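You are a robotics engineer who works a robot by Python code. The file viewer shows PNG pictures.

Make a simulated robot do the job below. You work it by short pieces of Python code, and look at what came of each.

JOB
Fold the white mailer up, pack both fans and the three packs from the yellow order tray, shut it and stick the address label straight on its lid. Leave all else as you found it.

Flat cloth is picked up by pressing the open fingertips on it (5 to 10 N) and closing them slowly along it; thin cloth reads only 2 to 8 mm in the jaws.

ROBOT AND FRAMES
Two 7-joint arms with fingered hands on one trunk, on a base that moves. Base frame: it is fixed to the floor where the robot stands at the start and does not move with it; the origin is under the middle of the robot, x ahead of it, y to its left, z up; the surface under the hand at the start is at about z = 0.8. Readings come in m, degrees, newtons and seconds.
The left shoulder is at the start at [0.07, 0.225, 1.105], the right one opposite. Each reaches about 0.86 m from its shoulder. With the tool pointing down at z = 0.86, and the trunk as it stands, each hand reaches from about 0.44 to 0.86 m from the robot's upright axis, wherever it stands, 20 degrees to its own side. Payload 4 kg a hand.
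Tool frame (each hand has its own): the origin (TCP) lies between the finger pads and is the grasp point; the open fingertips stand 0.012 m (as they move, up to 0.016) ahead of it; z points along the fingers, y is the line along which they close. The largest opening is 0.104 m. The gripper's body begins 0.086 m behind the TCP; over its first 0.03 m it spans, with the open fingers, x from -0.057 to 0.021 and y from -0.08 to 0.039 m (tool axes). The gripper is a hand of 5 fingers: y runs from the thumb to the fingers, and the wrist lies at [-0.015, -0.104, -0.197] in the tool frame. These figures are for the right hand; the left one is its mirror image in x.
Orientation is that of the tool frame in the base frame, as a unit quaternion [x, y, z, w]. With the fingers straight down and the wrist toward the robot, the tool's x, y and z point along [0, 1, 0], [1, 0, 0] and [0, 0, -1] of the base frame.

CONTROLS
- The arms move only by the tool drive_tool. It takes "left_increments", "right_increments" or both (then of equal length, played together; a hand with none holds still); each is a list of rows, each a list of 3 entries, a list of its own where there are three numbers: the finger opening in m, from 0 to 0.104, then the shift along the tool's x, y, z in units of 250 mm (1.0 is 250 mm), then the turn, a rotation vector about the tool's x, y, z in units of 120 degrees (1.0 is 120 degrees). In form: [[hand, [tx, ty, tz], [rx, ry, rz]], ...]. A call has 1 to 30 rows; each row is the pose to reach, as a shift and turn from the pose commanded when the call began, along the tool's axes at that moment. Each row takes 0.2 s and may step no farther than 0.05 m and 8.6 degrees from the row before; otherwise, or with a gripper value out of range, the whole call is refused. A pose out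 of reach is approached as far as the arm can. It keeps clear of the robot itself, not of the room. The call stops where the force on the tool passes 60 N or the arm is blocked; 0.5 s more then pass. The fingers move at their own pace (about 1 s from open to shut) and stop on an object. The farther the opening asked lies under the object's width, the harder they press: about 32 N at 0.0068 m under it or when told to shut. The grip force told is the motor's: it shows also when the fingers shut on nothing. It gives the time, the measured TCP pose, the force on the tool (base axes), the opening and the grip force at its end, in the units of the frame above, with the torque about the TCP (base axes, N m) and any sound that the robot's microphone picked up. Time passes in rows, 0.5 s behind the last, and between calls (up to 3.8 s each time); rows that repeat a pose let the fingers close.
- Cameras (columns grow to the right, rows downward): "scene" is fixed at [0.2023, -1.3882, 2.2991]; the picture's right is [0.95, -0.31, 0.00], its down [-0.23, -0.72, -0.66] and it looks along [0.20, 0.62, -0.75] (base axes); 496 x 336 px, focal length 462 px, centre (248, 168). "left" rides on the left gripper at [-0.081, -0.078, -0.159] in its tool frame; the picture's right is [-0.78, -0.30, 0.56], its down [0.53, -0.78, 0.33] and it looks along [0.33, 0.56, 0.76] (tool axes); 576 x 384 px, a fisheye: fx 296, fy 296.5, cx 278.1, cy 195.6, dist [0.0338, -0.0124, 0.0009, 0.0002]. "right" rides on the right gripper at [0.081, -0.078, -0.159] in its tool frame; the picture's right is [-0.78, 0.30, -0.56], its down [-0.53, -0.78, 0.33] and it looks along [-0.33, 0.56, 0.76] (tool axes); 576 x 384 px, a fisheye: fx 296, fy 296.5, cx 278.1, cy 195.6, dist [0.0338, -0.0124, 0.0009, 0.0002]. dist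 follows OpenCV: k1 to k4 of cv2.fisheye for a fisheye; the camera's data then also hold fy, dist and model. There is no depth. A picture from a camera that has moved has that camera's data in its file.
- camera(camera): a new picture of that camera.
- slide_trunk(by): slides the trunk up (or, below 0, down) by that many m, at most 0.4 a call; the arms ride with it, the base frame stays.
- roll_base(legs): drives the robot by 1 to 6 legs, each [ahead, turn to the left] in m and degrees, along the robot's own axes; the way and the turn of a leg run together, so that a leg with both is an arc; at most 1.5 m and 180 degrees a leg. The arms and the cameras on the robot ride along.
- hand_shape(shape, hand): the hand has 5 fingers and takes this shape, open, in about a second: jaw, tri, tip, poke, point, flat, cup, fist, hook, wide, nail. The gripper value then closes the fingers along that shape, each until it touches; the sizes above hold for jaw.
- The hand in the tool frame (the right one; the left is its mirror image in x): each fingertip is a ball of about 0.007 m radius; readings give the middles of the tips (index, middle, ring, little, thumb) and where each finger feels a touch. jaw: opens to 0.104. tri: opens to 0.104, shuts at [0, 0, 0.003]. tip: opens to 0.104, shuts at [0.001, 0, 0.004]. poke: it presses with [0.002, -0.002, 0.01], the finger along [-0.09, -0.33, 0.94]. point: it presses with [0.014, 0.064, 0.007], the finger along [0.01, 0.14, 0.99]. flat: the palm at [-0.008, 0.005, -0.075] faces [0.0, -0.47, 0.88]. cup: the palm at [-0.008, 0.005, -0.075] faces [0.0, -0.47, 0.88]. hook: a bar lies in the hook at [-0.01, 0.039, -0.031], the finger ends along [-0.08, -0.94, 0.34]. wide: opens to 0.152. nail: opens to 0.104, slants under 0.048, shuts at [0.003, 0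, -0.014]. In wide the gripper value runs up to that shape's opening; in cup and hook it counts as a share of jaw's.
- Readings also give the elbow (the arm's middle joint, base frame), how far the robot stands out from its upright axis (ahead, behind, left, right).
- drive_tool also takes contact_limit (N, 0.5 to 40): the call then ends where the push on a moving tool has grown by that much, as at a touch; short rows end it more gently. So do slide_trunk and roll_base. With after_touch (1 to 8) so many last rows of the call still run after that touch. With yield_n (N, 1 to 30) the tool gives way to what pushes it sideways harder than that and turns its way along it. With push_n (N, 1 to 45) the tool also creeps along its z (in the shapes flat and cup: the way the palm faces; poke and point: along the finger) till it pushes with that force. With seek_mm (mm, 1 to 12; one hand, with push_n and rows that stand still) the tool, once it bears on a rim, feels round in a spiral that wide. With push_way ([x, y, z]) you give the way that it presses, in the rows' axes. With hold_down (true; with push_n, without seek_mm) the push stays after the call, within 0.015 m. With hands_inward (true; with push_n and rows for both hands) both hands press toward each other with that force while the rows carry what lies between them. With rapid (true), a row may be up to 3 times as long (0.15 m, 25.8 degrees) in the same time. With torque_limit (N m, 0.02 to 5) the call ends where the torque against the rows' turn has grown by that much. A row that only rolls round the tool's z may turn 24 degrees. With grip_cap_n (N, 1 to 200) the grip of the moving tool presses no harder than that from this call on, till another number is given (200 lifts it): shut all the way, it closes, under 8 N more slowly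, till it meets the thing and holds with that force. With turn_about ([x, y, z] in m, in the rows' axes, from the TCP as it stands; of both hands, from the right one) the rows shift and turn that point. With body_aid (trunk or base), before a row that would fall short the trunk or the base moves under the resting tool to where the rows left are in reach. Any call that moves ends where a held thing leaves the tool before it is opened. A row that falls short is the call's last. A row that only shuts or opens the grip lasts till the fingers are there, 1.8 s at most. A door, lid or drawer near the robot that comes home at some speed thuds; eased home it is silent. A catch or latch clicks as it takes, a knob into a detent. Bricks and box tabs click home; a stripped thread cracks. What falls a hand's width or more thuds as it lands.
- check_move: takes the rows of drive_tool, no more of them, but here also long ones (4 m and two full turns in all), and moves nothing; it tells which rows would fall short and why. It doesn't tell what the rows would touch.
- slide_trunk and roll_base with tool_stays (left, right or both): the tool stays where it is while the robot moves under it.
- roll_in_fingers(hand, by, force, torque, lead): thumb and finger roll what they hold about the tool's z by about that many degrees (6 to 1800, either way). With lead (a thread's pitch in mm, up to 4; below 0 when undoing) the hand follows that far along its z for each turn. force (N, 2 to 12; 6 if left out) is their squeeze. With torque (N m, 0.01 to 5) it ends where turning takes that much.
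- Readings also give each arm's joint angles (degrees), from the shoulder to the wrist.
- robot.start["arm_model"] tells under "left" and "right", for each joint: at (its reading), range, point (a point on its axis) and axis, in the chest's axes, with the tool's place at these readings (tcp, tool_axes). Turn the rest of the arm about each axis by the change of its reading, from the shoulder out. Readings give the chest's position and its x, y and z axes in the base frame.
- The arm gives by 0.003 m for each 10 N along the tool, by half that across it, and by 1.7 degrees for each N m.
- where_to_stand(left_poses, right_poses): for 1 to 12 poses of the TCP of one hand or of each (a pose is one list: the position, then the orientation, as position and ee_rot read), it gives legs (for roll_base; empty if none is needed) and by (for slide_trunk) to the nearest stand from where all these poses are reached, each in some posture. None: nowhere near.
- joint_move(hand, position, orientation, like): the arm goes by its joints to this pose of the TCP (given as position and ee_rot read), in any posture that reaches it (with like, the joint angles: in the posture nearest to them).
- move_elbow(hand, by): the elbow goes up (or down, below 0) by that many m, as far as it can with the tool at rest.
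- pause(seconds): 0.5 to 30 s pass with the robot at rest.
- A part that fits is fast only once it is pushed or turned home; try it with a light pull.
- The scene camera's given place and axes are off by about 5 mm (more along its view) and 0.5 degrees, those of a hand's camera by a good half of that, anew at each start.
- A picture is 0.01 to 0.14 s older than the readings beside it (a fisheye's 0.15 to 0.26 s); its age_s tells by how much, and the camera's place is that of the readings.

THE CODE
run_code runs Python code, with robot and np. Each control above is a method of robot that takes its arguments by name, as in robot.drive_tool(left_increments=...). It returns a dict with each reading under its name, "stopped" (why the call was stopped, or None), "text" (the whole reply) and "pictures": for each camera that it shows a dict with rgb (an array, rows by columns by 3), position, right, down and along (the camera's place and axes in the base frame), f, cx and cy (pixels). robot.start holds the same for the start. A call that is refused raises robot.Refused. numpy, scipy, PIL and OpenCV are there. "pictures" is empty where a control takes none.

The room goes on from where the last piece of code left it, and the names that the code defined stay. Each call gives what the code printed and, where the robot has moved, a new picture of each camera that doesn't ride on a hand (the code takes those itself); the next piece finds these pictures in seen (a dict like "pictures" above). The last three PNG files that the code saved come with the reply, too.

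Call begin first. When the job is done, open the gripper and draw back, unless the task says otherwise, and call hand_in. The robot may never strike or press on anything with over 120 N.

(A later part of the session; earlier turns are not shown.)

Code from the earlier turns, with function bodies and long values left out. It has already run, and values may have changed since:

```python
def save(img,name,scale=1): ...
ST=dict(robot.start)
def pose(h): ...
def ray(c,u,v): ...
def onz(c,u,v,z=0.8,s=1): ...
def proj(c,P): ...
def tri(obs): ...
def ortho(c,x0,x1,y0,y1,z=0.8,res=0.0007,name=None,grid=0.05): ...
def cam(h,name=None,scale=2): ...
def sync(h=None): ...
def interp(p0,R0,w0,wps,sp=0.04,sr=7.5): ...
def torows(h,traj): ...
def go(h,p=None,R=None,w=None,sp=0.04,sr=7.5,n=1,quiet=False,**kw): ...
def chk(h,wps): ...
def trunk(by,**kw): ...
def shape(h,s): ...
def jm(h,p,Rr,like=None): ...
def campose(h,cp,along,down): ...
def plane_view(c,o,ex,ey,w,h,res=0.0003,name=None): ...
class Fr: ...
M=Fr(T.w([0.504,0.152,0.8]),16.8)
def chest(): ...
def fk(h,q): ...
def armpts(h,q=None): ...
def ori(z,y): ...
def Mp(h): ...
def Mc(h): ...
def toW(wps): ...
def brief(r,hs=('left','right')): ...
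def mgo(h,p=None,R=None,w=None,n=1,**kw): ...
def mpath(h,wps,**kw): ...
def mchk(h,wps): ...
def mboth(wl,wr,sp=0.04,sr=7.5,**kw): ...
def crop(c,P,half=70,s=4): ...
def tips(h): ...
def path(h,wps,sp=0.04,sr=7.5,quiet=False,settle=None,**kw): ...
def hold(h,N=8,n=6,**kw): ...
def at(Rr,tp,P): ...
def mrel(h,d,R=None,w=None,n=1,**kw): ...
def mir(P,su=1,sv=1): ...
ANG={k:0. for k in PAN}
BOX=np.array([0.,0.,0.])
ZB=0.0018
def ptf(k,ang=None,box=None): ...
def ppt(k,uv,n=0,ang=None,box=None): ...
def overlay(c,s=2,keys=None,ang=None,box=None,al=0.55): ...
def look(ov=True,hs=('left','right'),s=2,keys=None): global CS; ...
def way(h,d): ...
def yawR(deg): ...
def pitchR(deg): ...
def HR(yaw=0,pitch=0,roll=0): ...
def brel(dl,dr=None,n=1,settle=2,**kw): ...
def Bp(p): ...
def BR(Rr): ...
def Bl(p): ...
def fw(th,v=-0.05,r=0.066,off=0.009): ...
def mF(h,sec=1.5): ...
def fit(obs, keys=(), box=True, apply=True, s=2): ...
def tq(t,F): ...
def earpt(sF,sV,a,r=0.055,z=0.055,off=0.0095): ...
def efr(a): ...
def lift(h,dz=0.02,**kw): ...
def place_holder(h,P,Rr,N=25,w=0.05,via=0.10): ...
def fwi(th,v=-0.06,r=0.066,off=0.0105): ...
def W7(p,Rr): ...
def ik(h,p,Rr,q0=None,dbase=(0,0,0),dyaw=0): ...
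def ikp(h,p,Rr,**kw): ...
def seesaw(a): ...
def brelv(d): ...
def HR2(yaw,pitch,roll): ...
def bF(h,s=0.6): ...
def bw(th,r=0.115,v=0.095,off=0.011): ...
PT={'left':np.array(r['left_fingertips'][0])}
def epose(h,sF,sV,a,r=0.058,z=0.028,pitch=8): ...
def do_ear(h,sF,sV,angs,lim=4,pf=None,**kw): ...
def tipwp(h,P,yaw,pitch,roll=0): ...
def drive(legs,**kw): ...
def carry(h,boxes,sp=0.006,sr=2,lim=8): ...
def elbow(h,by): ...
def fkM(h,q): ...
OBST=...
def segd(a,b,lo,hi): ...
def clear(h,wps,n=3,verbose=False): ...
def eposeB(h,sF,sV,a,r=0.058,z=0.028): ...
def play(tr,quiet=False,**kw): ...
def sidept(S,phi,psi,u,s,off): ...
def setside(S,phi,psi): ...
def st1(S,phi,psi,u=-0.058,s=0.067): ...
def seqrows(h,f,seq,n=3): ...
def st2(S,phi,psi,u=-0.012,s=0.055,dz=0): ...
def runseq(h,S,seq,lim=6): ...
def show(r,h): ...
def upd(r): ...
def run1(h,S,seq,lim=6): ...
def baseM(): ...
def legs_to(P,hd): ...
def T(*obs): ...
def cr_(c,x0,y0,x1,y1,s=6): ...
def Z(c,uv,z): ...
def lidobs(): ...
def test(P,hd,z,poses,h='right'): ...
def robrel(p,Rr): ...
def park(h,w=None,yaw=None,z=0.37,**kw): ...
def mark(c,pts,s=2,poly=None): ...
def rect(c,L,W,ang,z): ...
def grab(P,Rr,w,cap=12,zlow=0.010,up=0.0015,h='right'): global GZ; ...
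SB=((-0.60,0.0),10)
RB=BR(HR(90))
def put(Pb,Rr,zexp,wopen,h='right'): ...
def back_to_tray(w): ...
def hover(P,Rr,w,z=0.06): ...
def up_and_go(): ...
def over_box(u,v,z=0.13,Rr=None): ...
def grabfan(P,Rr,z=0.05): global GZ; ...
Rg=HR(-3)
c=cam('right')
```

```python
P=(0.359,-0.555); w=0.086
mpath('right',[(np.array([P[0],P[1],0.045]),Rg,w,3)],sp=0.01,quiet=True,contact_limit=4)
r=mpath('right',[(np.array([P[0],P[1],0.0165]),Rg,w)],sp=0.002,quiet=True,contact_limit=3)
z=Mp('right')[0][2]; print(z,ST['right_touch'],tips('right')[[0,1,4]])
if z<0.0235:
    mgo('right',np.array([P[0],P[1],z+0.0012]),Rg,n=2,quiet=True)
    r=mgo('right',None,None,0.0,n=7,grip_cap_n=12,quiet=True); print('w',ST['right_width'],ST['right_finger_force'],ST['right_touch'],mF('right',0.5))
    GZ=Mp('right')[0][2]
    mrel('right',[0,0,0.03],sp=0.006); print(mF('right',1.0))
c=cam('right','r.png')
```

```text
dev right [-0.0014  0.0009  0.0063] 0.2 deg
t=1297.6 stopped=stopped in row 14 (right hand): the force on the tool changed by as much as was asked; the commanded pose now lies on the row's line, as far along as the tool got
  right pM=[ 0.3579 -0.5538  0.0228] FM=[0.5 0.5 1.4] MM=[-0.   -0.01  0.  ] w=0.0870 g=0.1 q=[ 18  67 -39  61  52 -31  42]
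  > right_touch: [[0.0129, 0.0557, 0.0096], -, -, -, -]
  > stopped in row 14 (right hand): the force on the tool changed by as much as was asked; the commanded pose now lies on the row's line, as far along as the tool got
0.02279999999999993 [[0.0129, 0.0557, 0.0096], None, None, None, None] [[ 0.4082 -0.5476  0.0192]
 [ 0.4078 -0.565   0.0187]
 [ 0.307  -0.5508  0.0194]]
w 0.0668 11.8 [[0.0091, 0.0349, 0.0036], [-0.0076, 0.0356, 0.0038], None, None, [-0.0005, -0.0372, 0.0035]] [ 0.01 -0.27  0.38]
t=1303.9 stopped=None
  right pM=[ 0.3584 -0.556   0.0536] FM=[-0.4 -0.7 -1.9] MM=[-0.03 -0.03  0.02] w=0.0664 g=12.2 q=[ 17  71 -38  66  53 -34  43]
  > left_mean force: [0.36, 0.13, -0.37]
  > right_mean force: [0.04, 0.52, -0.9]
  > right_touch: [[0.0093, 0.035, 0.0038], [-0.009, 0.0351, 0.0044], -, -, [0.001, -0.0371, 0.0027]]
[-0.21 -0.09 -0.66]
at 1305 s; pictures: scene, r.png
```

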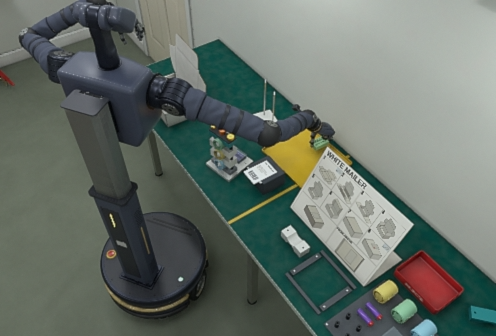

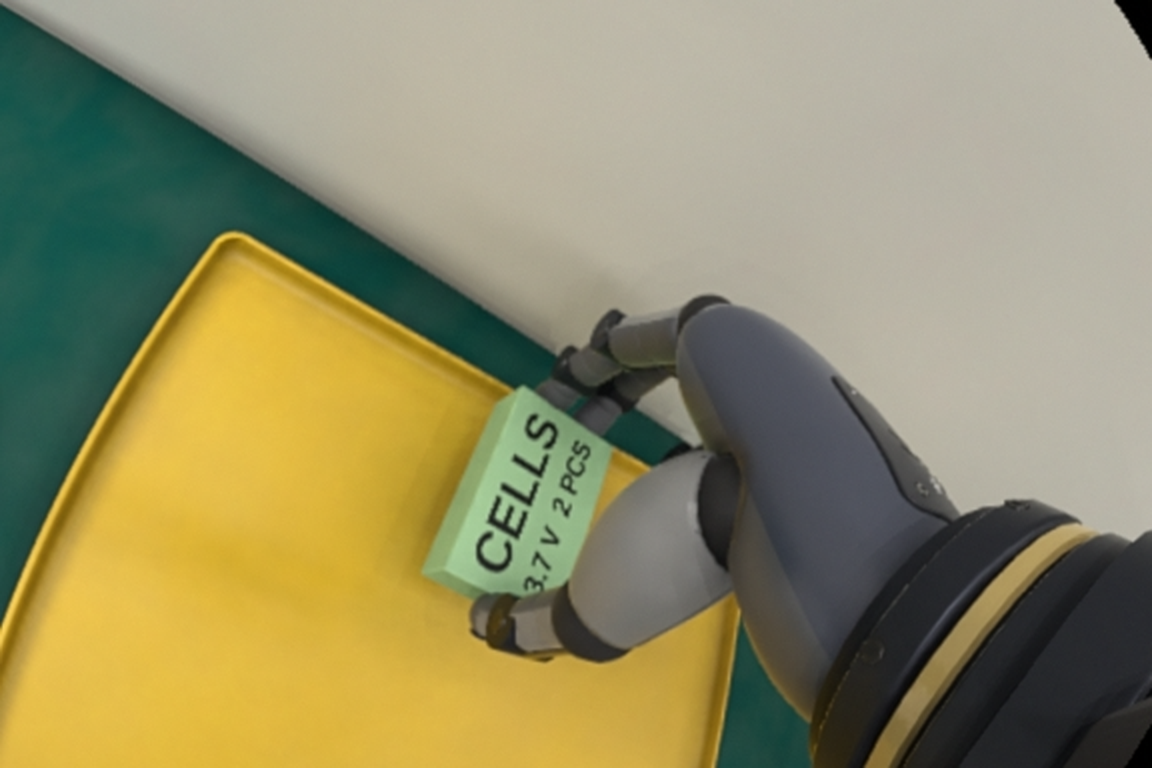

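```python
P=(0.30,-0.55)
mpath('right',[(np.array([P[0],P[1],0.05]),Rg,None),(np.array([P[0],P[1],0.032]),Rg,None)],sp=0.01,quiet=True)
r=mpath('right',[(np.array([P[0],P[1],0.016]),Rg,None)],sp=0.002,quiet=True,contact_limit=3); print(Mp('right')[0])
sync('right')
for i in range(2): mgo('right',None,None,0.082,n=4,quiet=True)
sync('right')
r=mpath('right',[(np.array([P[0],P[1],0.0165]),Rg,0.082)],sp=0.002,quiet=True,contact_limit=3)
mgo('right',None,None,n=2,quiet=True)
r=mgo('right',None,None,0.0,n=7,grip_cap_n=12,quiet=True); print('w',ST['right_width'],ST['right_finger_force'],ST['right_touch'],mF('right',0.5))
GZ=Mp('right')[0][2]; print(GZ)
mrel('right',[0,0,0.03],sp=0.006)
c=cam('right','r.png')
```

```text
dev right [ 0.0009 -0.0019  0.0087] 0.3 deg
t=1309.0 stopped=stopped in row 6 (right hand): the force on the tool changed by as much as was asked; the commanded pose now lies on the row's line, as far along as the tool got
  right pM=[ 0.3003 -0.5521  0.0247] FM=[-0.1  0.7 -0.8] MM=[-0.04 -0.01  0.03] w=0.0688 g=12.4 q=[  4  76 -37  79  39 -30  66]
  > right_touch: [[0.0085, 0.0356, 0.004], [-0.0092, 0.0352, 0.0042], -, -, [-0.0001, -0.037, 0.0032]]
  > stopped in row 6 (right hand): the force on the tool changed by as much as was asked; the commanded pose now lies on the row's line, as far along as the tool got
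[ 0.3003 -0.5521  0.0247]
w 0.0672 12.0 [[0.0091, 0.0336, 0.0042], [-0.0075, 0.0344, 0.0042], None, None, [0.0, -0.0372, 0.0031]] [ 0.29  0.08 -0.12]
0.01759999999999995
t=1319.4 stopped=None
  right pM=[ 0.3015 -0.5504  0.047 ] FM=[-0.2 -0.6 -1.4] MM=[-0.02 -0.01  0.01] w=0.0672 g=12.5 q=[  2  79 -36  82  40 -31  68]
  > left_mean force: [0.19, -0.07, 0.01]
  > right_mean force: [0.1, 0.41, -0.2]
  > right_touch: [[0.009, 0.0336, 0.0042], [-0.0074, 0.0341, 0.0045], -, -, [0.0001, -0.0379, 0.0031]]
at 1319 s; pictures: scene, r.png
```

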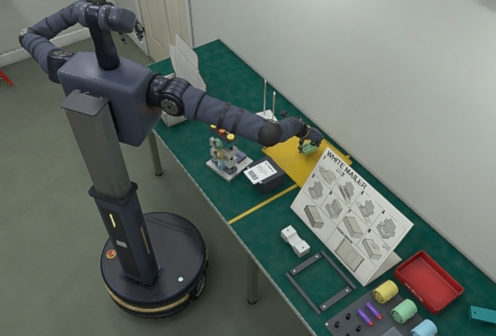

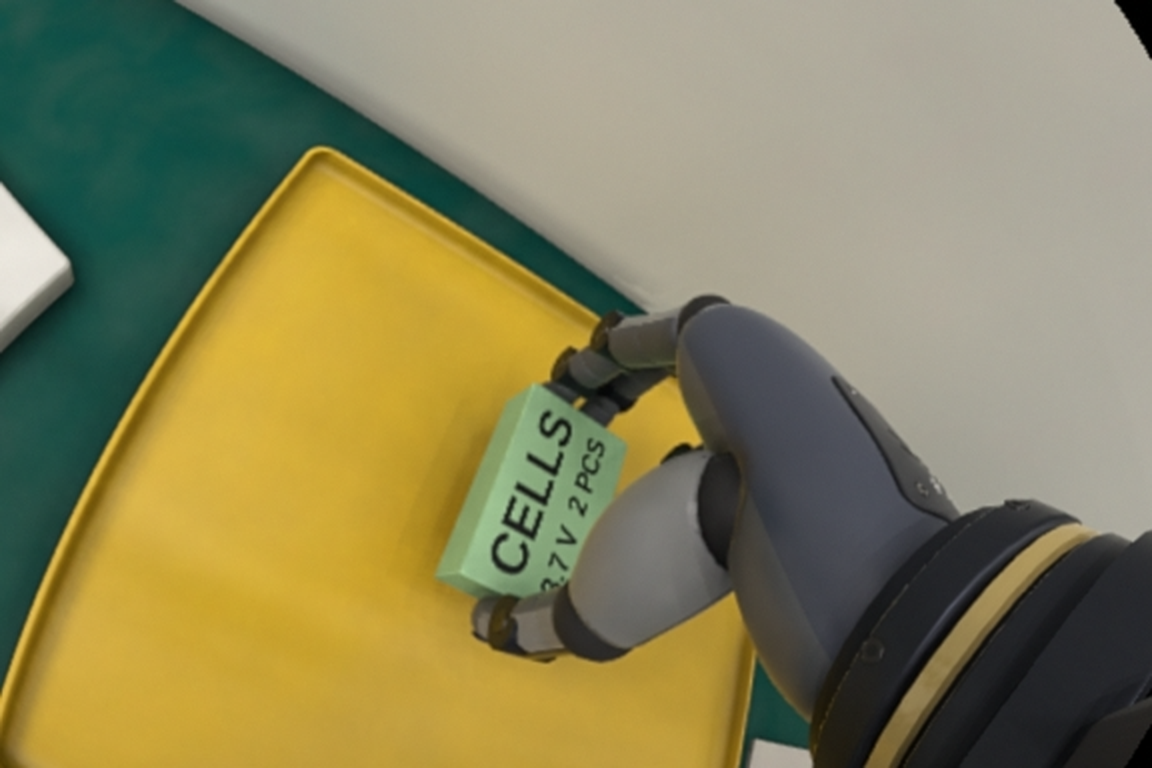

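```python
p,Rr=Mc('right'); wps=[(np.array([p[0],p[1],0.14]),Rr,None),(np.array([0.29,-0.50,0.26]),HR(15),None),(np.array([0.22,-0.34,0.36]),HR(35),None)]
if clear('right',wps)>0.02 and mchk('right',wps):
    mpath('right',wps,sp=0.025,sr=6)
    park('right',yaw=20)
    r=upd(robot.move_elbow(hand='right',by=0.04)); sync(); print(ST['right_joint angles'])
    drive(legs_to(*SB)); over_box(0.014,-0.048)
look()
```

```text
right clearance {'tower': (np.float64(0.162), array([ 0.3 , -0.55,  0.07])), 'rod1': (np.float64(0.192), array([ 0.3 , -0.55,  0.07])), 'rod2': (np.float64(0.099), array([ 0.3 , -0.55,  0.07])), 'board': (np.float64(0.084), array([ 0.3 , -0.55,  0.07])), 'printer': (np.float64(0.125), array([ 0.3 , -0.55,  0.07])), 'lid': (np.float64(0.261), array([ 0.22, -0.34,  0.36]))}
right every row is in reach
t=1323.9 stopped=None
  right pM=[ 0.2181 -0.3409  0.3601] FM=[-0.7  0.4 -2.3] MM=[ 0.03 -0.04  0.04] w=0.0661 g=12.6 q=[ -4 120  -5 116  94 -37  34]
  > left_mean force: [0.22, -0.18, -0.07]
  > right_mean force: [-0.38, 0.47, -0.44]
  > right_touch: [[0.0092, 0.0341, 0.0042], [-0.0088, 0.034, 0.0048], -, -, [0.0004, -0.0379, 0.0029]]
right every row is in reach
[-19.4, 144.7, 16.7, 128.1, 91.2, -22.4, 54.8]
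t=1338.1 stopped=None
  left pM=[-0.1551  0.2788  0.3695] FM=[0.4 0.4 0.6] MM=[-0.02 -0.01  0.  ] w=0.0495 g=0.1 q=[ 68  62 -49 123  82 -78  16]
  right pM=[-0.09   -0.1208  0.3723] FM=[ 1.  -0.6 -0.3] MM=[ 0.02 -0.04 -0.01] w=0.0655 g=11.9 q=[-19 145  17 128  91 -23  55]
  > right_touch: [[0.0091, 0.0353, 0.0034], [-0.0092, 0.0359, 0.0043], -, -, [-0.0001, -0.0361, 0.0032]]
base in M [-0.5867  0.0022] 9.3
right right hand would fall short: row 2 (row 2: joint 1, 2 at its end (1 is at the shoulder); short by 0.14 m and 14.0 degrees; another posture of the arm reaches the last pose; with body_aid the robot looks for a place from which the rows are in reach)
at 1338 s; pictures: scene, l.png, r.png
```

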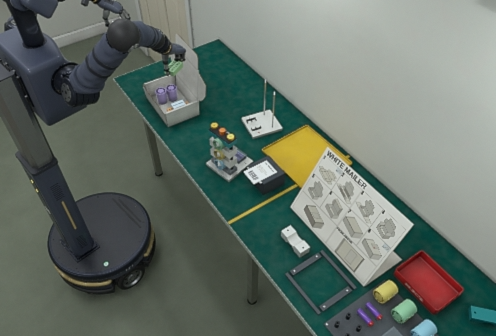

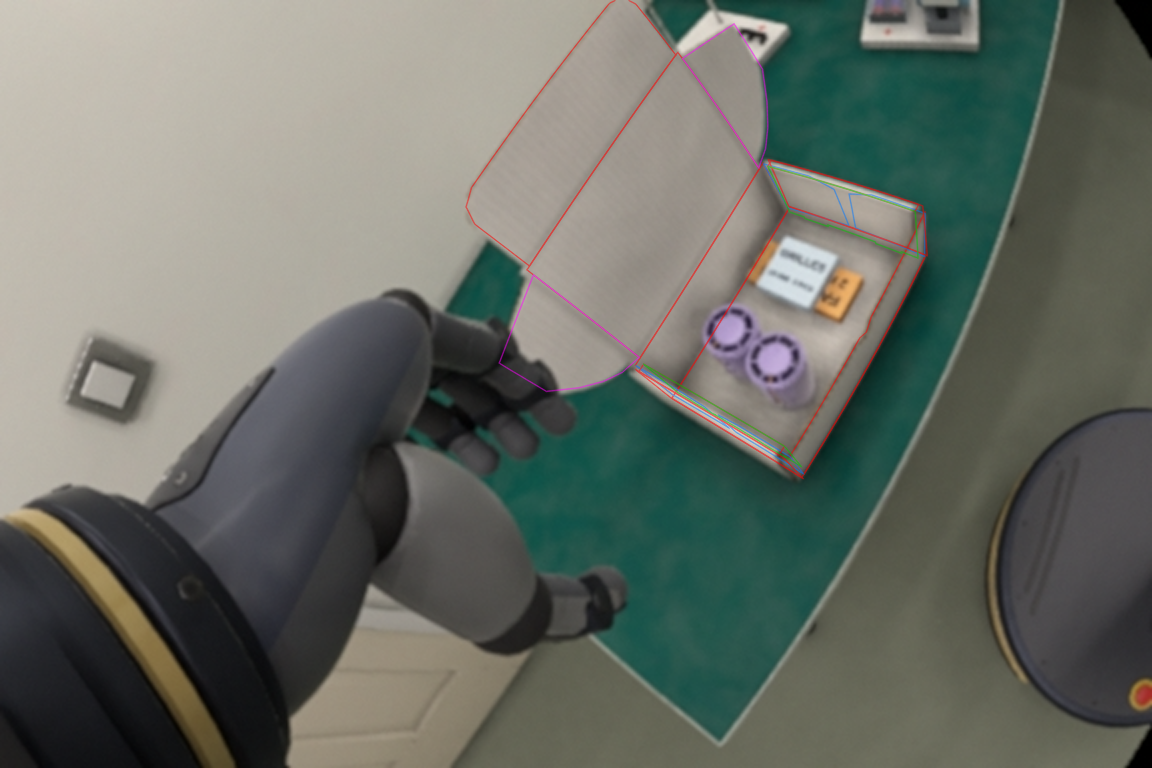

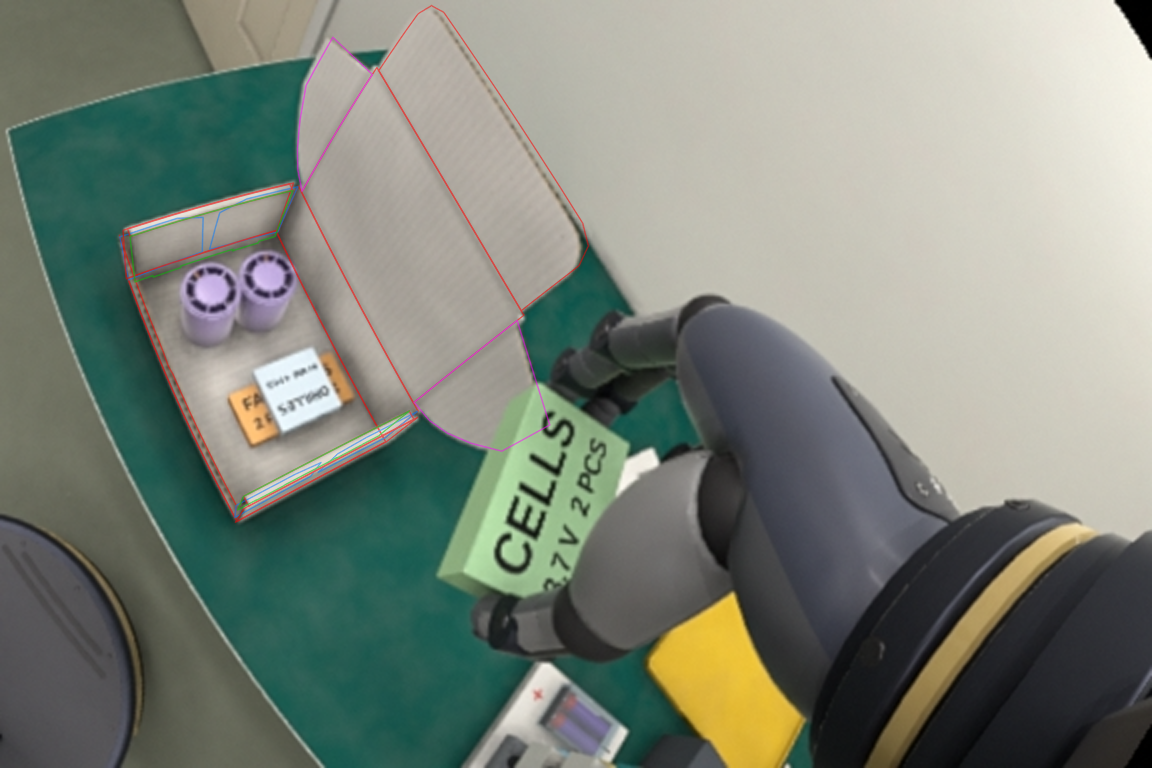

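```python
drive([[0,-42]])
def Q(h='right'): return np.round(ST[h+'_joint angles']).astype(int)
r=upd(robot.move_elbow(hand='right',by=-0.04)); sync(); print(Q())
for rel,yw in (([0.488,-0.409,0.36],0),([0.455,-0.581,0.26],-19),([0.435,-0.628,0.14],-37),([0.435,-0.628,0.05],-37)):
    p,Rr=robrel(rel,HR(yw)); wps=[(p,Rr,None)]
    print(p.round(2))
    if not mchk('right',wps): break
    mpath('right',wps,sp=0.02,sr=5,quiet=True); print(Q(),ST['right_width'])
```

```text
t=1340.6 stopped=None
  left pM=[-0.0812 -0.0782  0.3689] FM=[0.2 0.  0.7] MM=[-0.02  0.02  0.02] w=0.0495 g=0.0 q=[ 68  62 -49 123  82 -78  16]
  right pM=[-0.2963 -0.4184  0.3706] FM=[-0.3 -0.2 -1.4] MM=[ 0.   -0.02  0.02] w=0.0655 g=12.4 q=[-19 145  17 128  91 -23  55]
  > right_touch: [[0.0088, 0.0346, 0.0041], [-0.0095, 0.0351, 0.0039], -, -, [0.0005, -0.0368, 0.0028]]
base in M [-0.5841  0.0015] -32.4
[-25 134  27 128  86 -35  54]
[-0.39 -0.61  0.36]
right every row is in reach
[ -4 111   2 115  88 -46  34] 0.0655
[-0.51 -0.73  0.26]
right every row is in reach
[ 12 107 -35 101  81 -32  35] 0.067
[-0.55 -0.76  0.14]
right every row is in reach
[  9  94 -42  92  52 -33  67] 0.067
[-0.55 -0.76  0.05]
right every row is in reach
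[  8  80 -43  82  40 -31  68] 0.067
at 1350 s; pictures: scene
```

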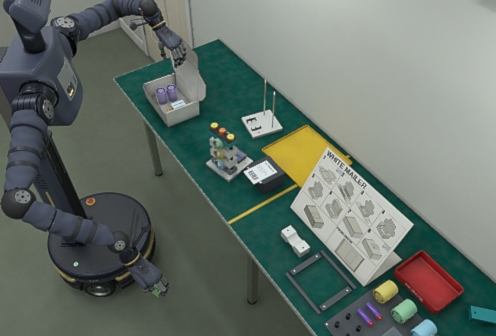

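```python
for rel,yw in (([0.50,-0.45,0.03],0),([0.50,-0.25,0.06],30),([0.47,-0.15,0.2],45),([0.47,-0.15,0.33],45)):
    p,Rr=robrel(rel,HR(yw)); wps=[(p,Rr,None)]
    print(p.round(2))
    if not mchk('right',wps): break
    mpath('right',wps,sp=0.025,sr=6,quiet=True); print(Q(),ST['right_width'])
if ST['right_joint angles'][1]<85:
    drive([[0,42]]); over_box(0.014,-0.048)
look()
```

```text
[-0.4  -0.65  0.03]
right every row is in reach
[ 20  68 -50  89  46 -30  32] 0.067
[-0.3  -0.48  0.06]
right every row is in reach
[ 30  57 -56 103  48 -42  14] 0.0665
[-0.27 -0.38  0.2 ]
right every row is in reach
[ 45  54 -55 121  58 -63  13] 0.0665
[-0.27 -0.38  0.33]
right every row is in reach
[ 61  52 -48 123  73 -80  17] 0.0664
t=1361.8 stopped=None
  left pM=[-0.1585  0.2854  0.3685] FM=[-0.4  0.5 -0.3] MM=[ 0.04 -0.   -0.03] w=0.0495 g=0.1 q=[ 68  62 -49 123  82 -78  16]
  right pM=[-0.096  -0.0593  0.3319] FM=[-0.2  0.3 -1.2] MM=[-0.04  0.05 -0.03] w=0.0664 g=12.2 q=[ 61  52 -48 123  73 -80  17]
  > right_touch: [[0.0091, 0.0349, 0.0034], [-0.009, 0.0346, 0.0038], -, -, [-0.0002, -0.0363, 0.003]]
base in M [-0.5875 -0.0007] 10.3
right every row is in reach
t=1365.1 stopped=None
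  right pM=[-0.0356  0.027   0.1311] FM=[ 0.2  0.4 -1.8] MM=[-0.03 -0.01  0.03] w=0.0664 g=11.4 q=[ 50  31 -59  85  78 -64 -38]
  > left_mean force: [-0.25, -0.15, 0.15]
  > right_mean force: [0.09, 0.38, -1.24]
  > right_touch: [[0.0095, 0.0356, 0.0035], [-0.009, 0.0357, 0.0041], -, -, [-0.0001, -0.0369, 0.0036]]
at 1365 s; pictures: scene, l.png, r.png
```

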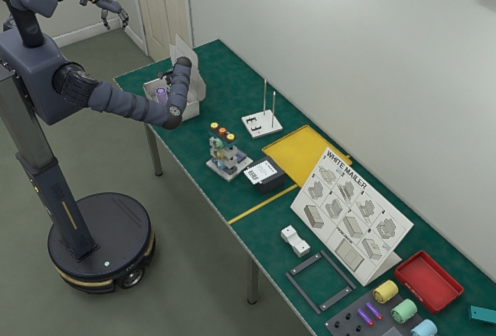

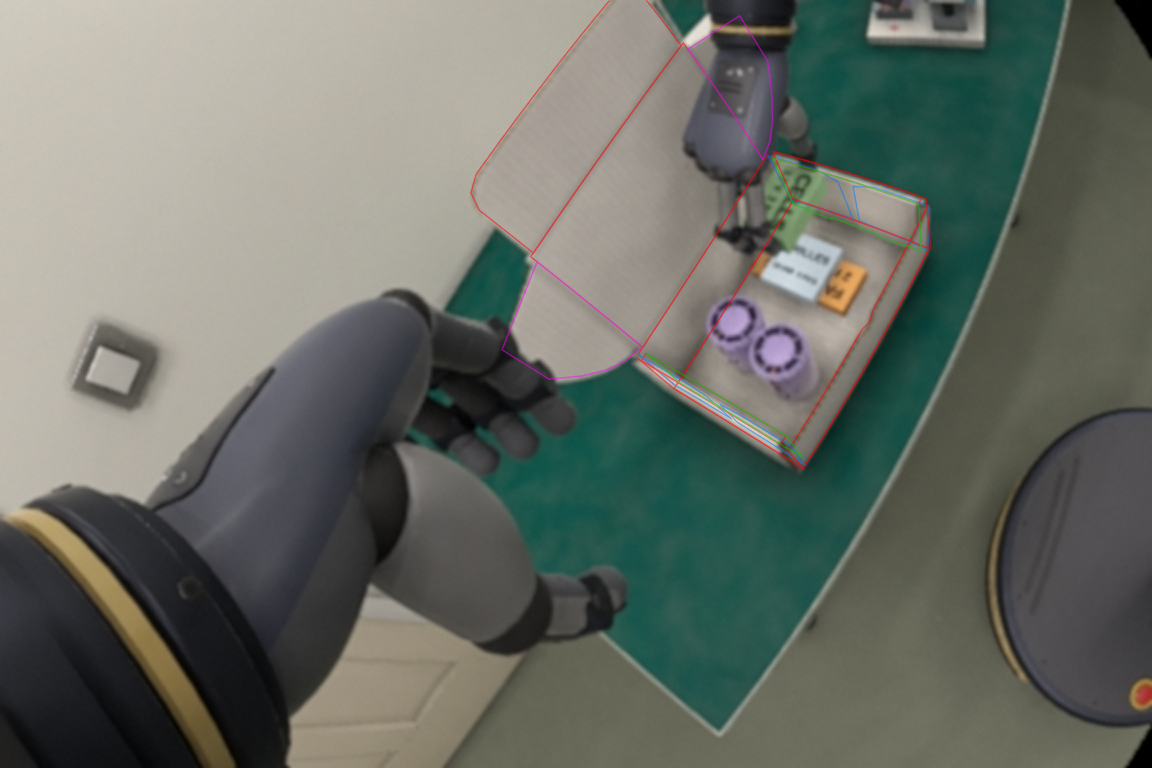

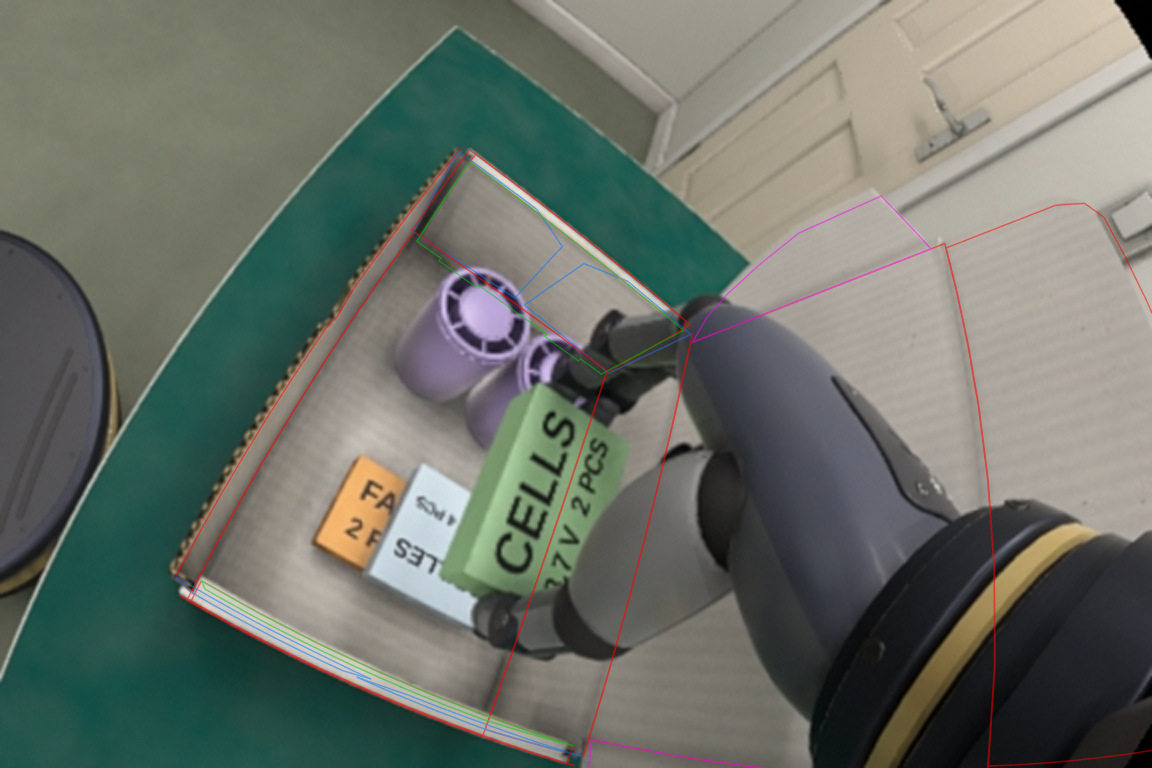

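```python
print(GZ, put((0.014,-0.047),RB,GZ+0.028,0.08))
p,Rr=Mc('right'); mpath('right',[(p+[-0.04,-0.07,0.05],BR(HR(70)),0.08)],sp=0.02,quiet=True)
look(False)
```

```text
right every row is in reach
  dev right [-0.0016  0.0012  0.0079] 0.3 deg
t=1370.9 stopped=stopped in row 9 (right hand): the force on the tool changed by as much as was asked; the commanded pose now lies on the row's line, as far along as the tool got
  right pM=[-0.0285  0.0302  0.0455] FM=[-0.4 -0.1  0.9] MM=[0.01 0.01 0.04] w=0.0657 g=12.1 q=[ 46  26 -61  72  78 -56 -49]
  > right_touch: [[0.0087, 0.0345, 0.0045], [-0.0085, 0.0356, 0.0053], -, -, [0.0001, -0.0373, 0.003]]
  > stopped in row 9 (right hand): the force on the tool changed by as much as was asked; the commanded pose now lies on the row's line, as far along as the tool got
down at 0.045499999999999985 expected 0.045599999999999946 [ 0.26 -0.05  0.43]
0.01759999999999995 True
at 1380 s; pictures: scene, l.png, r.png
```

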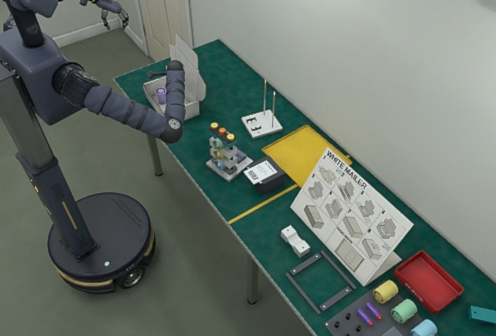

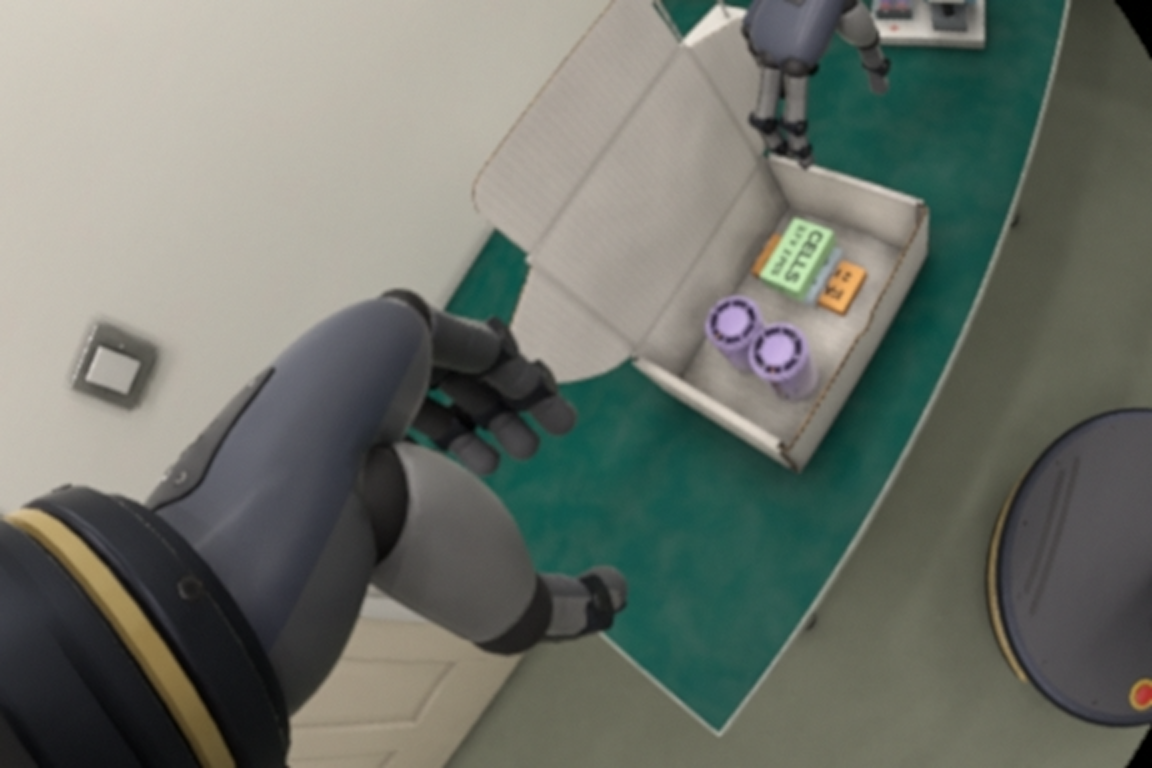

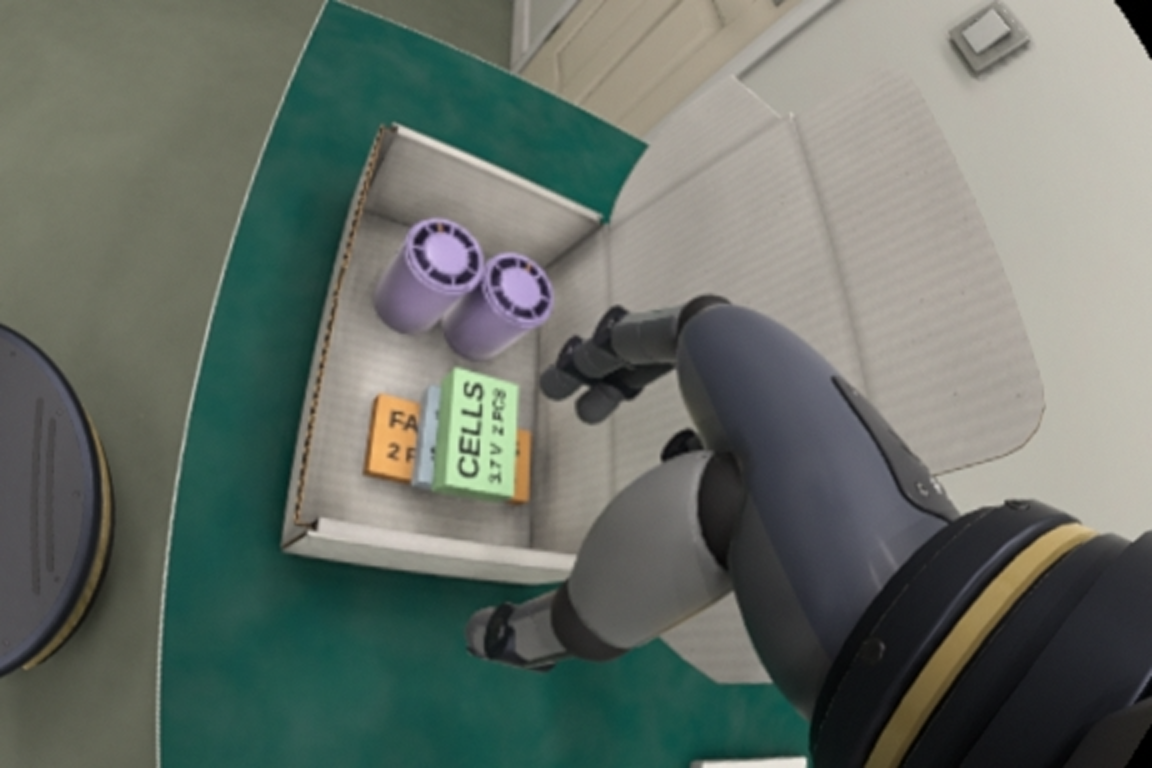

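```python
print(ZB,ANG)
del OBST['lid']
def A_(**kw):
    a=dict(ANG); a.update(kw); return a
def lidang(th,B=None): return 180-(ANG['B'] if B is None else B)-th
def fpose(S,al,th,x,d,yaw=None,pitch=25,off=0.0095,B=None):
    h='left' if S=='L' else 'right'; sg=1 if S=='L' else -1
    B=ANG['B'] if B is None else B
    P=ppt('f'+S,(0.1595+x,sg*(0.1125+d)),-off,A_(**{'f'+S:al,'lid':lidang(th,B),'B':B}))
    yaw=np.interp(al,[0,50,100],[100,95,80]) if yaw is None else yaw
    Rr=BR(HR(-sg*yaw,pitch)); return at(Rr,PT[h],P),Rr
def spose(h,v,x=0.115,n=0.007):
    Rr=BR(HR(25 if h=='right' else -25,45)); return at(Rr,PT[h],ppt('lid',(0.1595+x,v),n)),Rr
def tpose(al,th,d=0.06,v=0.0,yaw=0):
    P=ppt('tuck',(0.3165+d,v),-0.00125,A_(tuck=al,lid=lidang(th)))
    Rr=BR(HR(yaw,np.interp(al+90-th,[-8,20,105],[10,22,82]))); return at(Rr,[0,0,0.0035],P),Rr
th0=180-ANG['B']-ANG['lid']
b,h0=baseM(); cz=M.l(ST['chest position'])[2]
for stand in (((-0.52,0.09),-2.6,0.50),((-0.58,0.09),-2.6,0.48)):
  for h,S,v in (('right','R',0.08),('left','L',-0.08)):
    poses={'sup':spose(h,v),'f0':fpose(S,-15,th0,0.085,0.055),'f70':fpose(S,70,th0,0.085,0.06),'c98':fpose(S,92,th0,0.115,0.028),'c35':fpose(S,95,35,0.115,0.028)}
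    if h=='right': poses.update({'t0':tpose(0,th0),'t50':tpose(50,90),'t104':tpose(104,90)})
    test(*stand,poses,h)
```

```text
0.0018 {'base': 0.0, 'F': np.float64(85.9710231532944), 'B': 86, 'lid': np.float64(-3.6711279797804304), 'tuck': 0.0, 'eFL': 90, 'eBL': 90, 'oL': 90, 'rL': 90.0, 'iL': 90.0, 'fL': np.float64(-5.2609483070041465), 'eFR': 90, 'eBR': 90, 'oR': 89, 'rR': 90.0, 'iR': 90.0, 'fR': 0.0}
stand (-0.52, 0.09) -2.6 0.5
   sup [ -5. -12. -21. 101.   7. -20. -19.] err 0 0 elbow [-0.46 -0.06  0.18] tower 0.337
   f0 [  66.   16.  -29.    7.   91.  -97. -117.] err 8 3 elbow [-0.16 -0.23  0.39] tower 0.069
   f70 [ 33.  31. -19.  70.  97. -87. -83.] err 0 0 elbow [-0.3  -0.31  0.27] tower 0.024
   c98 [ 33.  30. -19.  74.  95. -81. -74.] err 0 0 elbow [-0.29 -0.3   0.27] tower 0.045
   c35 [ 11.  33. -14.  90.  95. -74. -77.] err 0 0 elbow [-0.39 -0.32  0.23] tower 0.026
   t0 [ 40.  -9. -31.  99. -12. -98.  29.] err 0 0 elbow [-0.24 -0.08  0.26] tower 0.259
   t50 [ 19.   7. -54. 120. -44. -76.  51.] err 0 0 elbow [-0.34 -0.16  0.19] tower 0.263
   t104 [ 21.  16. -76.  94. -96. -77. 104.] err 0 0 elbow [-0.34 -0.21  0.2 ] tower 0.237
stand (-0.52, 0.09) -2.6 0.5
   sup [  1.   2. -32. 103. -18. -22.  20.] err 0 0 elbow [-0.41  0.31  0.17] tower 0.447
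   f0 [  67.   17.  -41.    7.  102.  -97. -117.] err 8 4 elbow [-0.14  0.39  0.39] rod1 0.66
   f70 [ 37.  39. -33.  69. 110. -80. -85.] err 0 0 elbow [-0.26  0.5   0.3 ] rod1 0.682
   c98 [ 38.  38. -33.  74. 107. -73. -76.] err 0 0 elbow [-0.25  0.5   0.3 ] rod1 0.666
   c35 [ 17.  45. -29.  89. 108. -63. -81.] err 0 0 elbow [-0.34  0.54  0.28] rod1 0.703
stand (-0.58, 0.09) -2.6 0.48
   sup [  7. -10. -22.  93.   3. -22.  -9.] err 0 0 elbow [-0.46 -0.07  0.16] tower 0.335
   f0 [  70.   15.  -37.    7.   97.  -90. -115.] err 26 11 elbow [-0.22 -0.22  0.38] tower 0.062
   f70 [ 48.  29. -33.  51. 104. -86. -88.] err 0 0 elbow [-0.3 -0.3  0.3] tower 0.028
   c98 [ 49.  29. -32.  57. 102. -79. -79.] err 0 0 elbow [-0.29 -0.3   0.3 ] tower 0.055
   c35 [ 27.  37. -29.  79. 103. -69. -79.] err 0 0 elbow [-0.39 -0.33  0.25] tower 0.025
   t0 [ 58.   2. -45.  85.   9. -92.  45.] err 0 0 elbow [-0.23 -0.15  0.32] tower 0.218
   t50 [ 41.  14. -63. 112. -29. -82.  64.] err 0 0 elbow [-0.3  -0.21  0.24] tower 0.209
   t104 [ 40.  16. -89.  89. -79. -85. 107.] err 0 0 elbow [-0.32 -0.22  0.23] tower 0.213
stand (-0.58, 0.09) -2.6 0.48
   sup [ 13.   3. -32.  96. -12. -24.  21.] err 0 0 elbow [-0.41  0.32  0.16] tower 0.447
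   f0 [  71.   17.  -58.    7.  118.  -90. -116.] err 27 12 elbow [-0.19  0.38  0.39] rod1 0.664
   f70 [ 56.  36. -56.  50. 125. -79. -93.] err 0 0 elbow [-0.26  0.49  0.34] rod1 0.682
   c98 [ 57.  37. -56.  56. 124. -71. -85.] err 0 0 elbow [-0.25  0.49  0.34] rod1 0.666
   c35 [ 40.  49. -55.  78. 126. -57. -87.] err 0 0 elbow [-0.33  0.54  0.31] rod1 0.703
at 1380 s; pictures: none, as the robot has not moved
```

```python
p,Rr=robrel([0.45,-0.17,0.30],HR(40)); mpath('right',[(p,Rr,0.06)],sp=0.03,quiet=True)
p,Rr=robrel([0.45,0.19,0.30],HR(-40)); mpath('left',[(p,Rr,0.06)],sp=0.03,quiet=True)
print(Q('left'),Q())
drive([[-0.03,0]]+[[0,25],[0.145,0],[0,-38]])
shape('left','point'); shape('right','point')
look()
```

```text
[ 58  65 -53 130  72 -70  21] [ 52  58 -45 129  69 -76  21]
t=1387.9 stopped=None
  left pM=[-0.038   0.2429  0.3   ] FM=[-0.4  0.7  0.7] MM=[-0.03  0.02  0.  ] w=0.0576 g=0.0 q=[ 58  65 -53 130  72 -70  21]
  right pM=[-0.0561 -0.1169  0.2979] FM=[ 0.  -0.6  0.1] MM=[0.   0.   0.01] w=0.0600 g=0.2 q=[ 52  58 -45 129  69 -76  21]
base in M [-0.4949  0.0781] -3.5
left point [[-0.014, 0.0642, -0.0014], [0.0093, -0.0084, -0.0523], [0.0245, -0.0102, -0.0564], [0.0381, -0.0111, -0.0603], [-0.0184, 0.0337, -0.0282]] 0.0002
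right point [[0.0139, 0.0671, -0.0034], [-0.0107, -0.0082, -0.0523], [-0.0251, -0.0101, -0.0585], [-0.0373, -0.0115, -0.06], [0.0191, 0.032, -0.0269]] 0.0002
at 1391 s; pictures: scene, l.png, r.png
```

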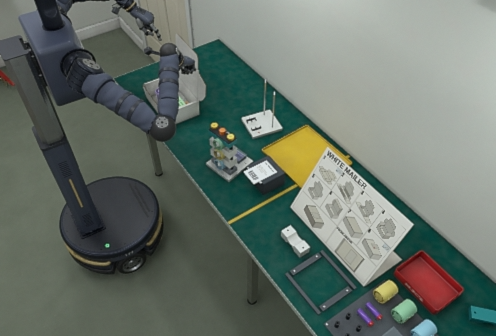

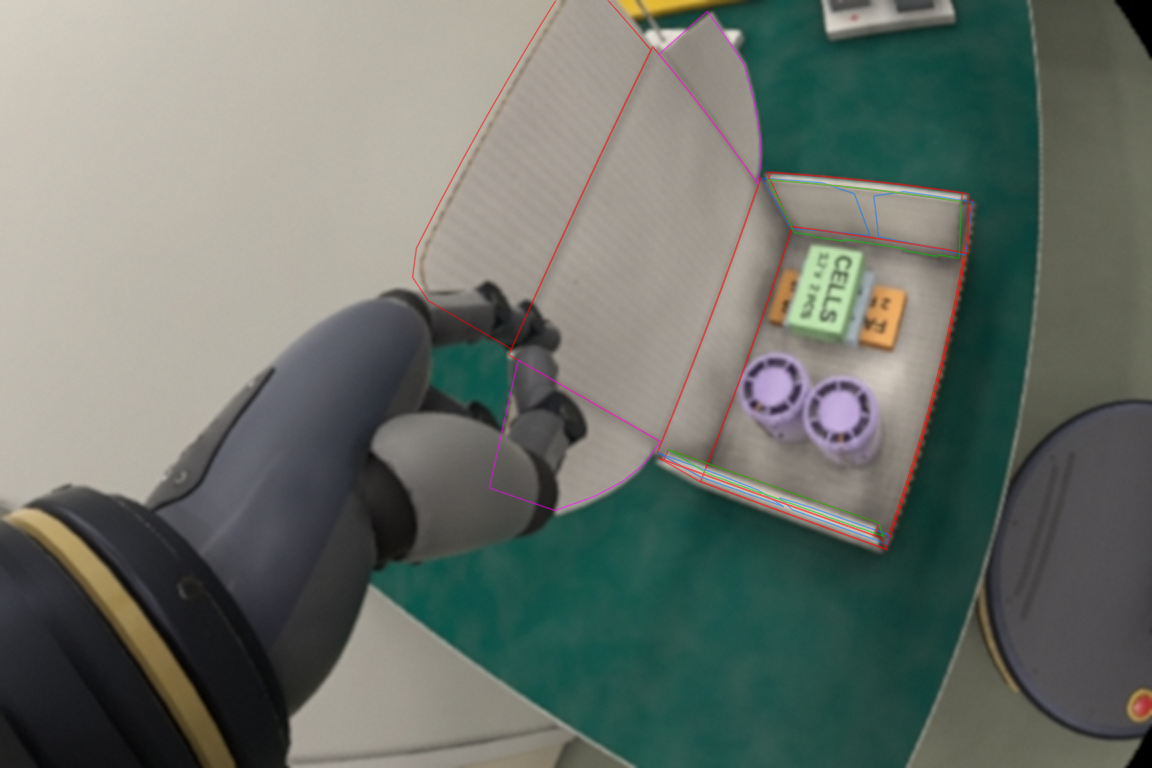

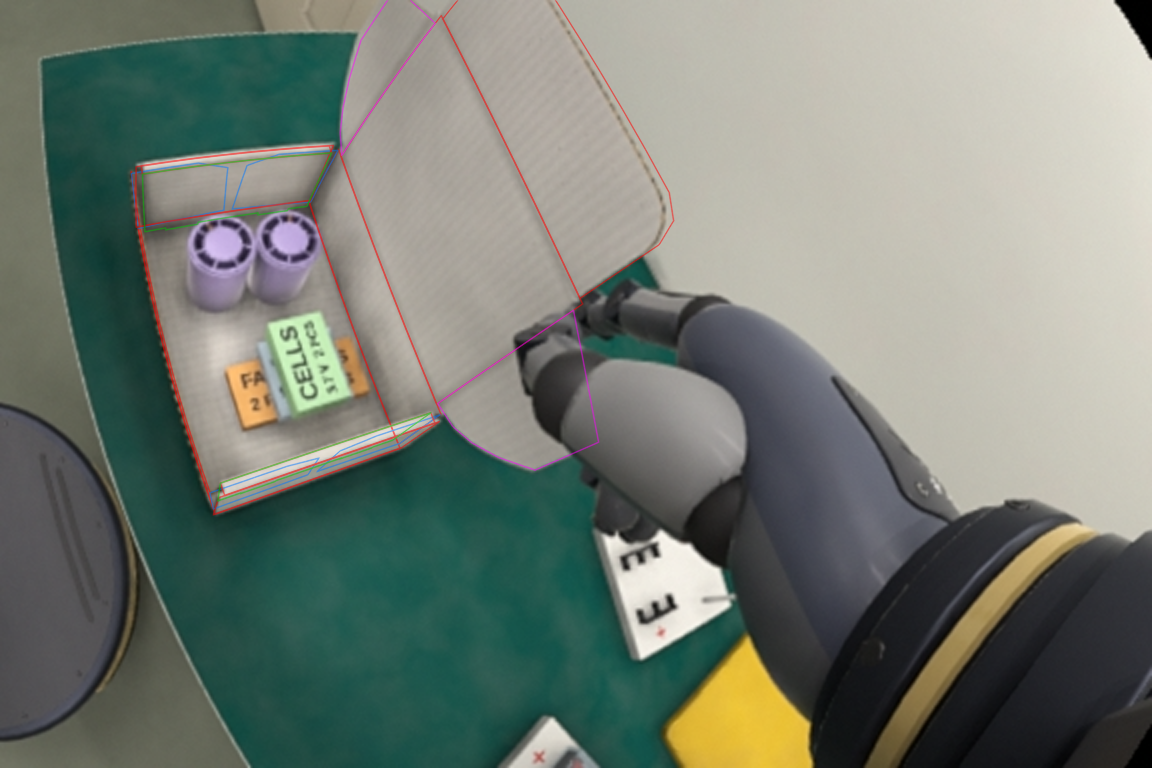

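```python
def spose(h,v,x=0.115,n=0.008):
    Rr=BR(HR(28 if h=='right' else -28,38)); return at(Rr,PT[h],ppt('lid',(0.1595+x,v),n)),Rr
def fyaw(al): return np.interp(al,[0,50,100],[92,90,80])
def f1(S,al): return fpose(S,al,th0,0.09,np.interp(al,[0,70],[0.052,0.06]),yaw=fyaw(al))
def setup1(S):
    hp,hs,sg=('left','right',1) if S=='L' else ('right','left',-1)
    p,Rr=f1(S,-16); out=yawR(BOX[2]).apply([0,sg*0.06,0])
    wp=[(p+out+[-0.06,0,0.08],Rr,None),(p+out+[0,0,0.01],Rr,None),(p,Rr,None)]
    ws=[(*spose(hs,sg*0.075,n=0.06),None),(*spose(hs,sg*0.075),None)]
    a=mchk(hp,wp+[(*f1(S,al),None) for al in (0,30,70)]); b_=mchk(hs,ws)
    c1=clear(hp,wp+[(*f1(S,al),None) for al in (0,30,70)]); c2=clear(hs,ws)
    if a and b_ and min(c1,c2)>0.02:
        mpath(hp,wp[:2],sp=0.025,sr=6,quiet=True); mpath(hp,wp[2:],sp=0.01,contact_limit=4)
        mpath(hs,ws[:1],sp=0.025,sr=6,quiet=True); mpath(hs,ws[1:],sp=0.008,contact_limit=4)
        print(ST['left_fingertips'][0],ST['right_fingertips'][0],Bl(tips('left')[0]),Bl(tips('right')[0]))
        return True
setup1('L')
look()
```

```text
left every row is in reach
right every row is in reach
left clearance {'tower': (np.float64(0.599), array([-0.02,  0.26,  0.29])), 'rod1': (np.float64(0.535), array([0.11, 0.28, 0.14])), 'rod2': (np.float64(0.619), array([0.11, 0.28, 0.14])), 'board': (np.float64(0.958), array([-0.02,  0.26,  0.29])), 'printer': (np.float64(0.776), array([0.03, 0.27, 0.15]))}
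right clearance {'tower': (np.float64(0.156), array([-0.04,  0.01,  0.22])), 'rod1': (np.float64(0.337), array([-0.05, -0.09,  0.28])), 'rod2': (np.float64(0.361), array([-0.05, -0.09,  0.28])), 'board': (np.float64(0.417), array([-0.05, -0.09,  0.28])), 'printer': (np.float64(0.302), array([-0.04,  0.01,  0.22]))}
t=1397.8 stopped=None
  left pM=[0.1068 0.2847 0.1443] FM=[-0.1  1.1  0.1] MM=[ 0.04 -0.02  0.02] w=0.0963 g=0.1 q=[ 54  35 -49  43 120 -87 -99]
t=1403.2 stopped=None
  right pM=[0.0187 0.1134 0.1567] FM=[ 0.2 -0.3 -0.4] MM=[ 0.   -0.06  0.01] w=0.0000 g=0.0 q=[ 22  20 -59 109 -23 -44  53]
  > right_touch: [[0.0107, 0.0683, 0.0049], -, -, -, -]
[-0.0141, 0.0628, -0.0004] [0.014, 0.0613, 0.0005] [0.12   0.1589 0.1712] [0.0923 0.0753 0.1938]
at 1403 s; pictures: scene, l.png, r.png
```

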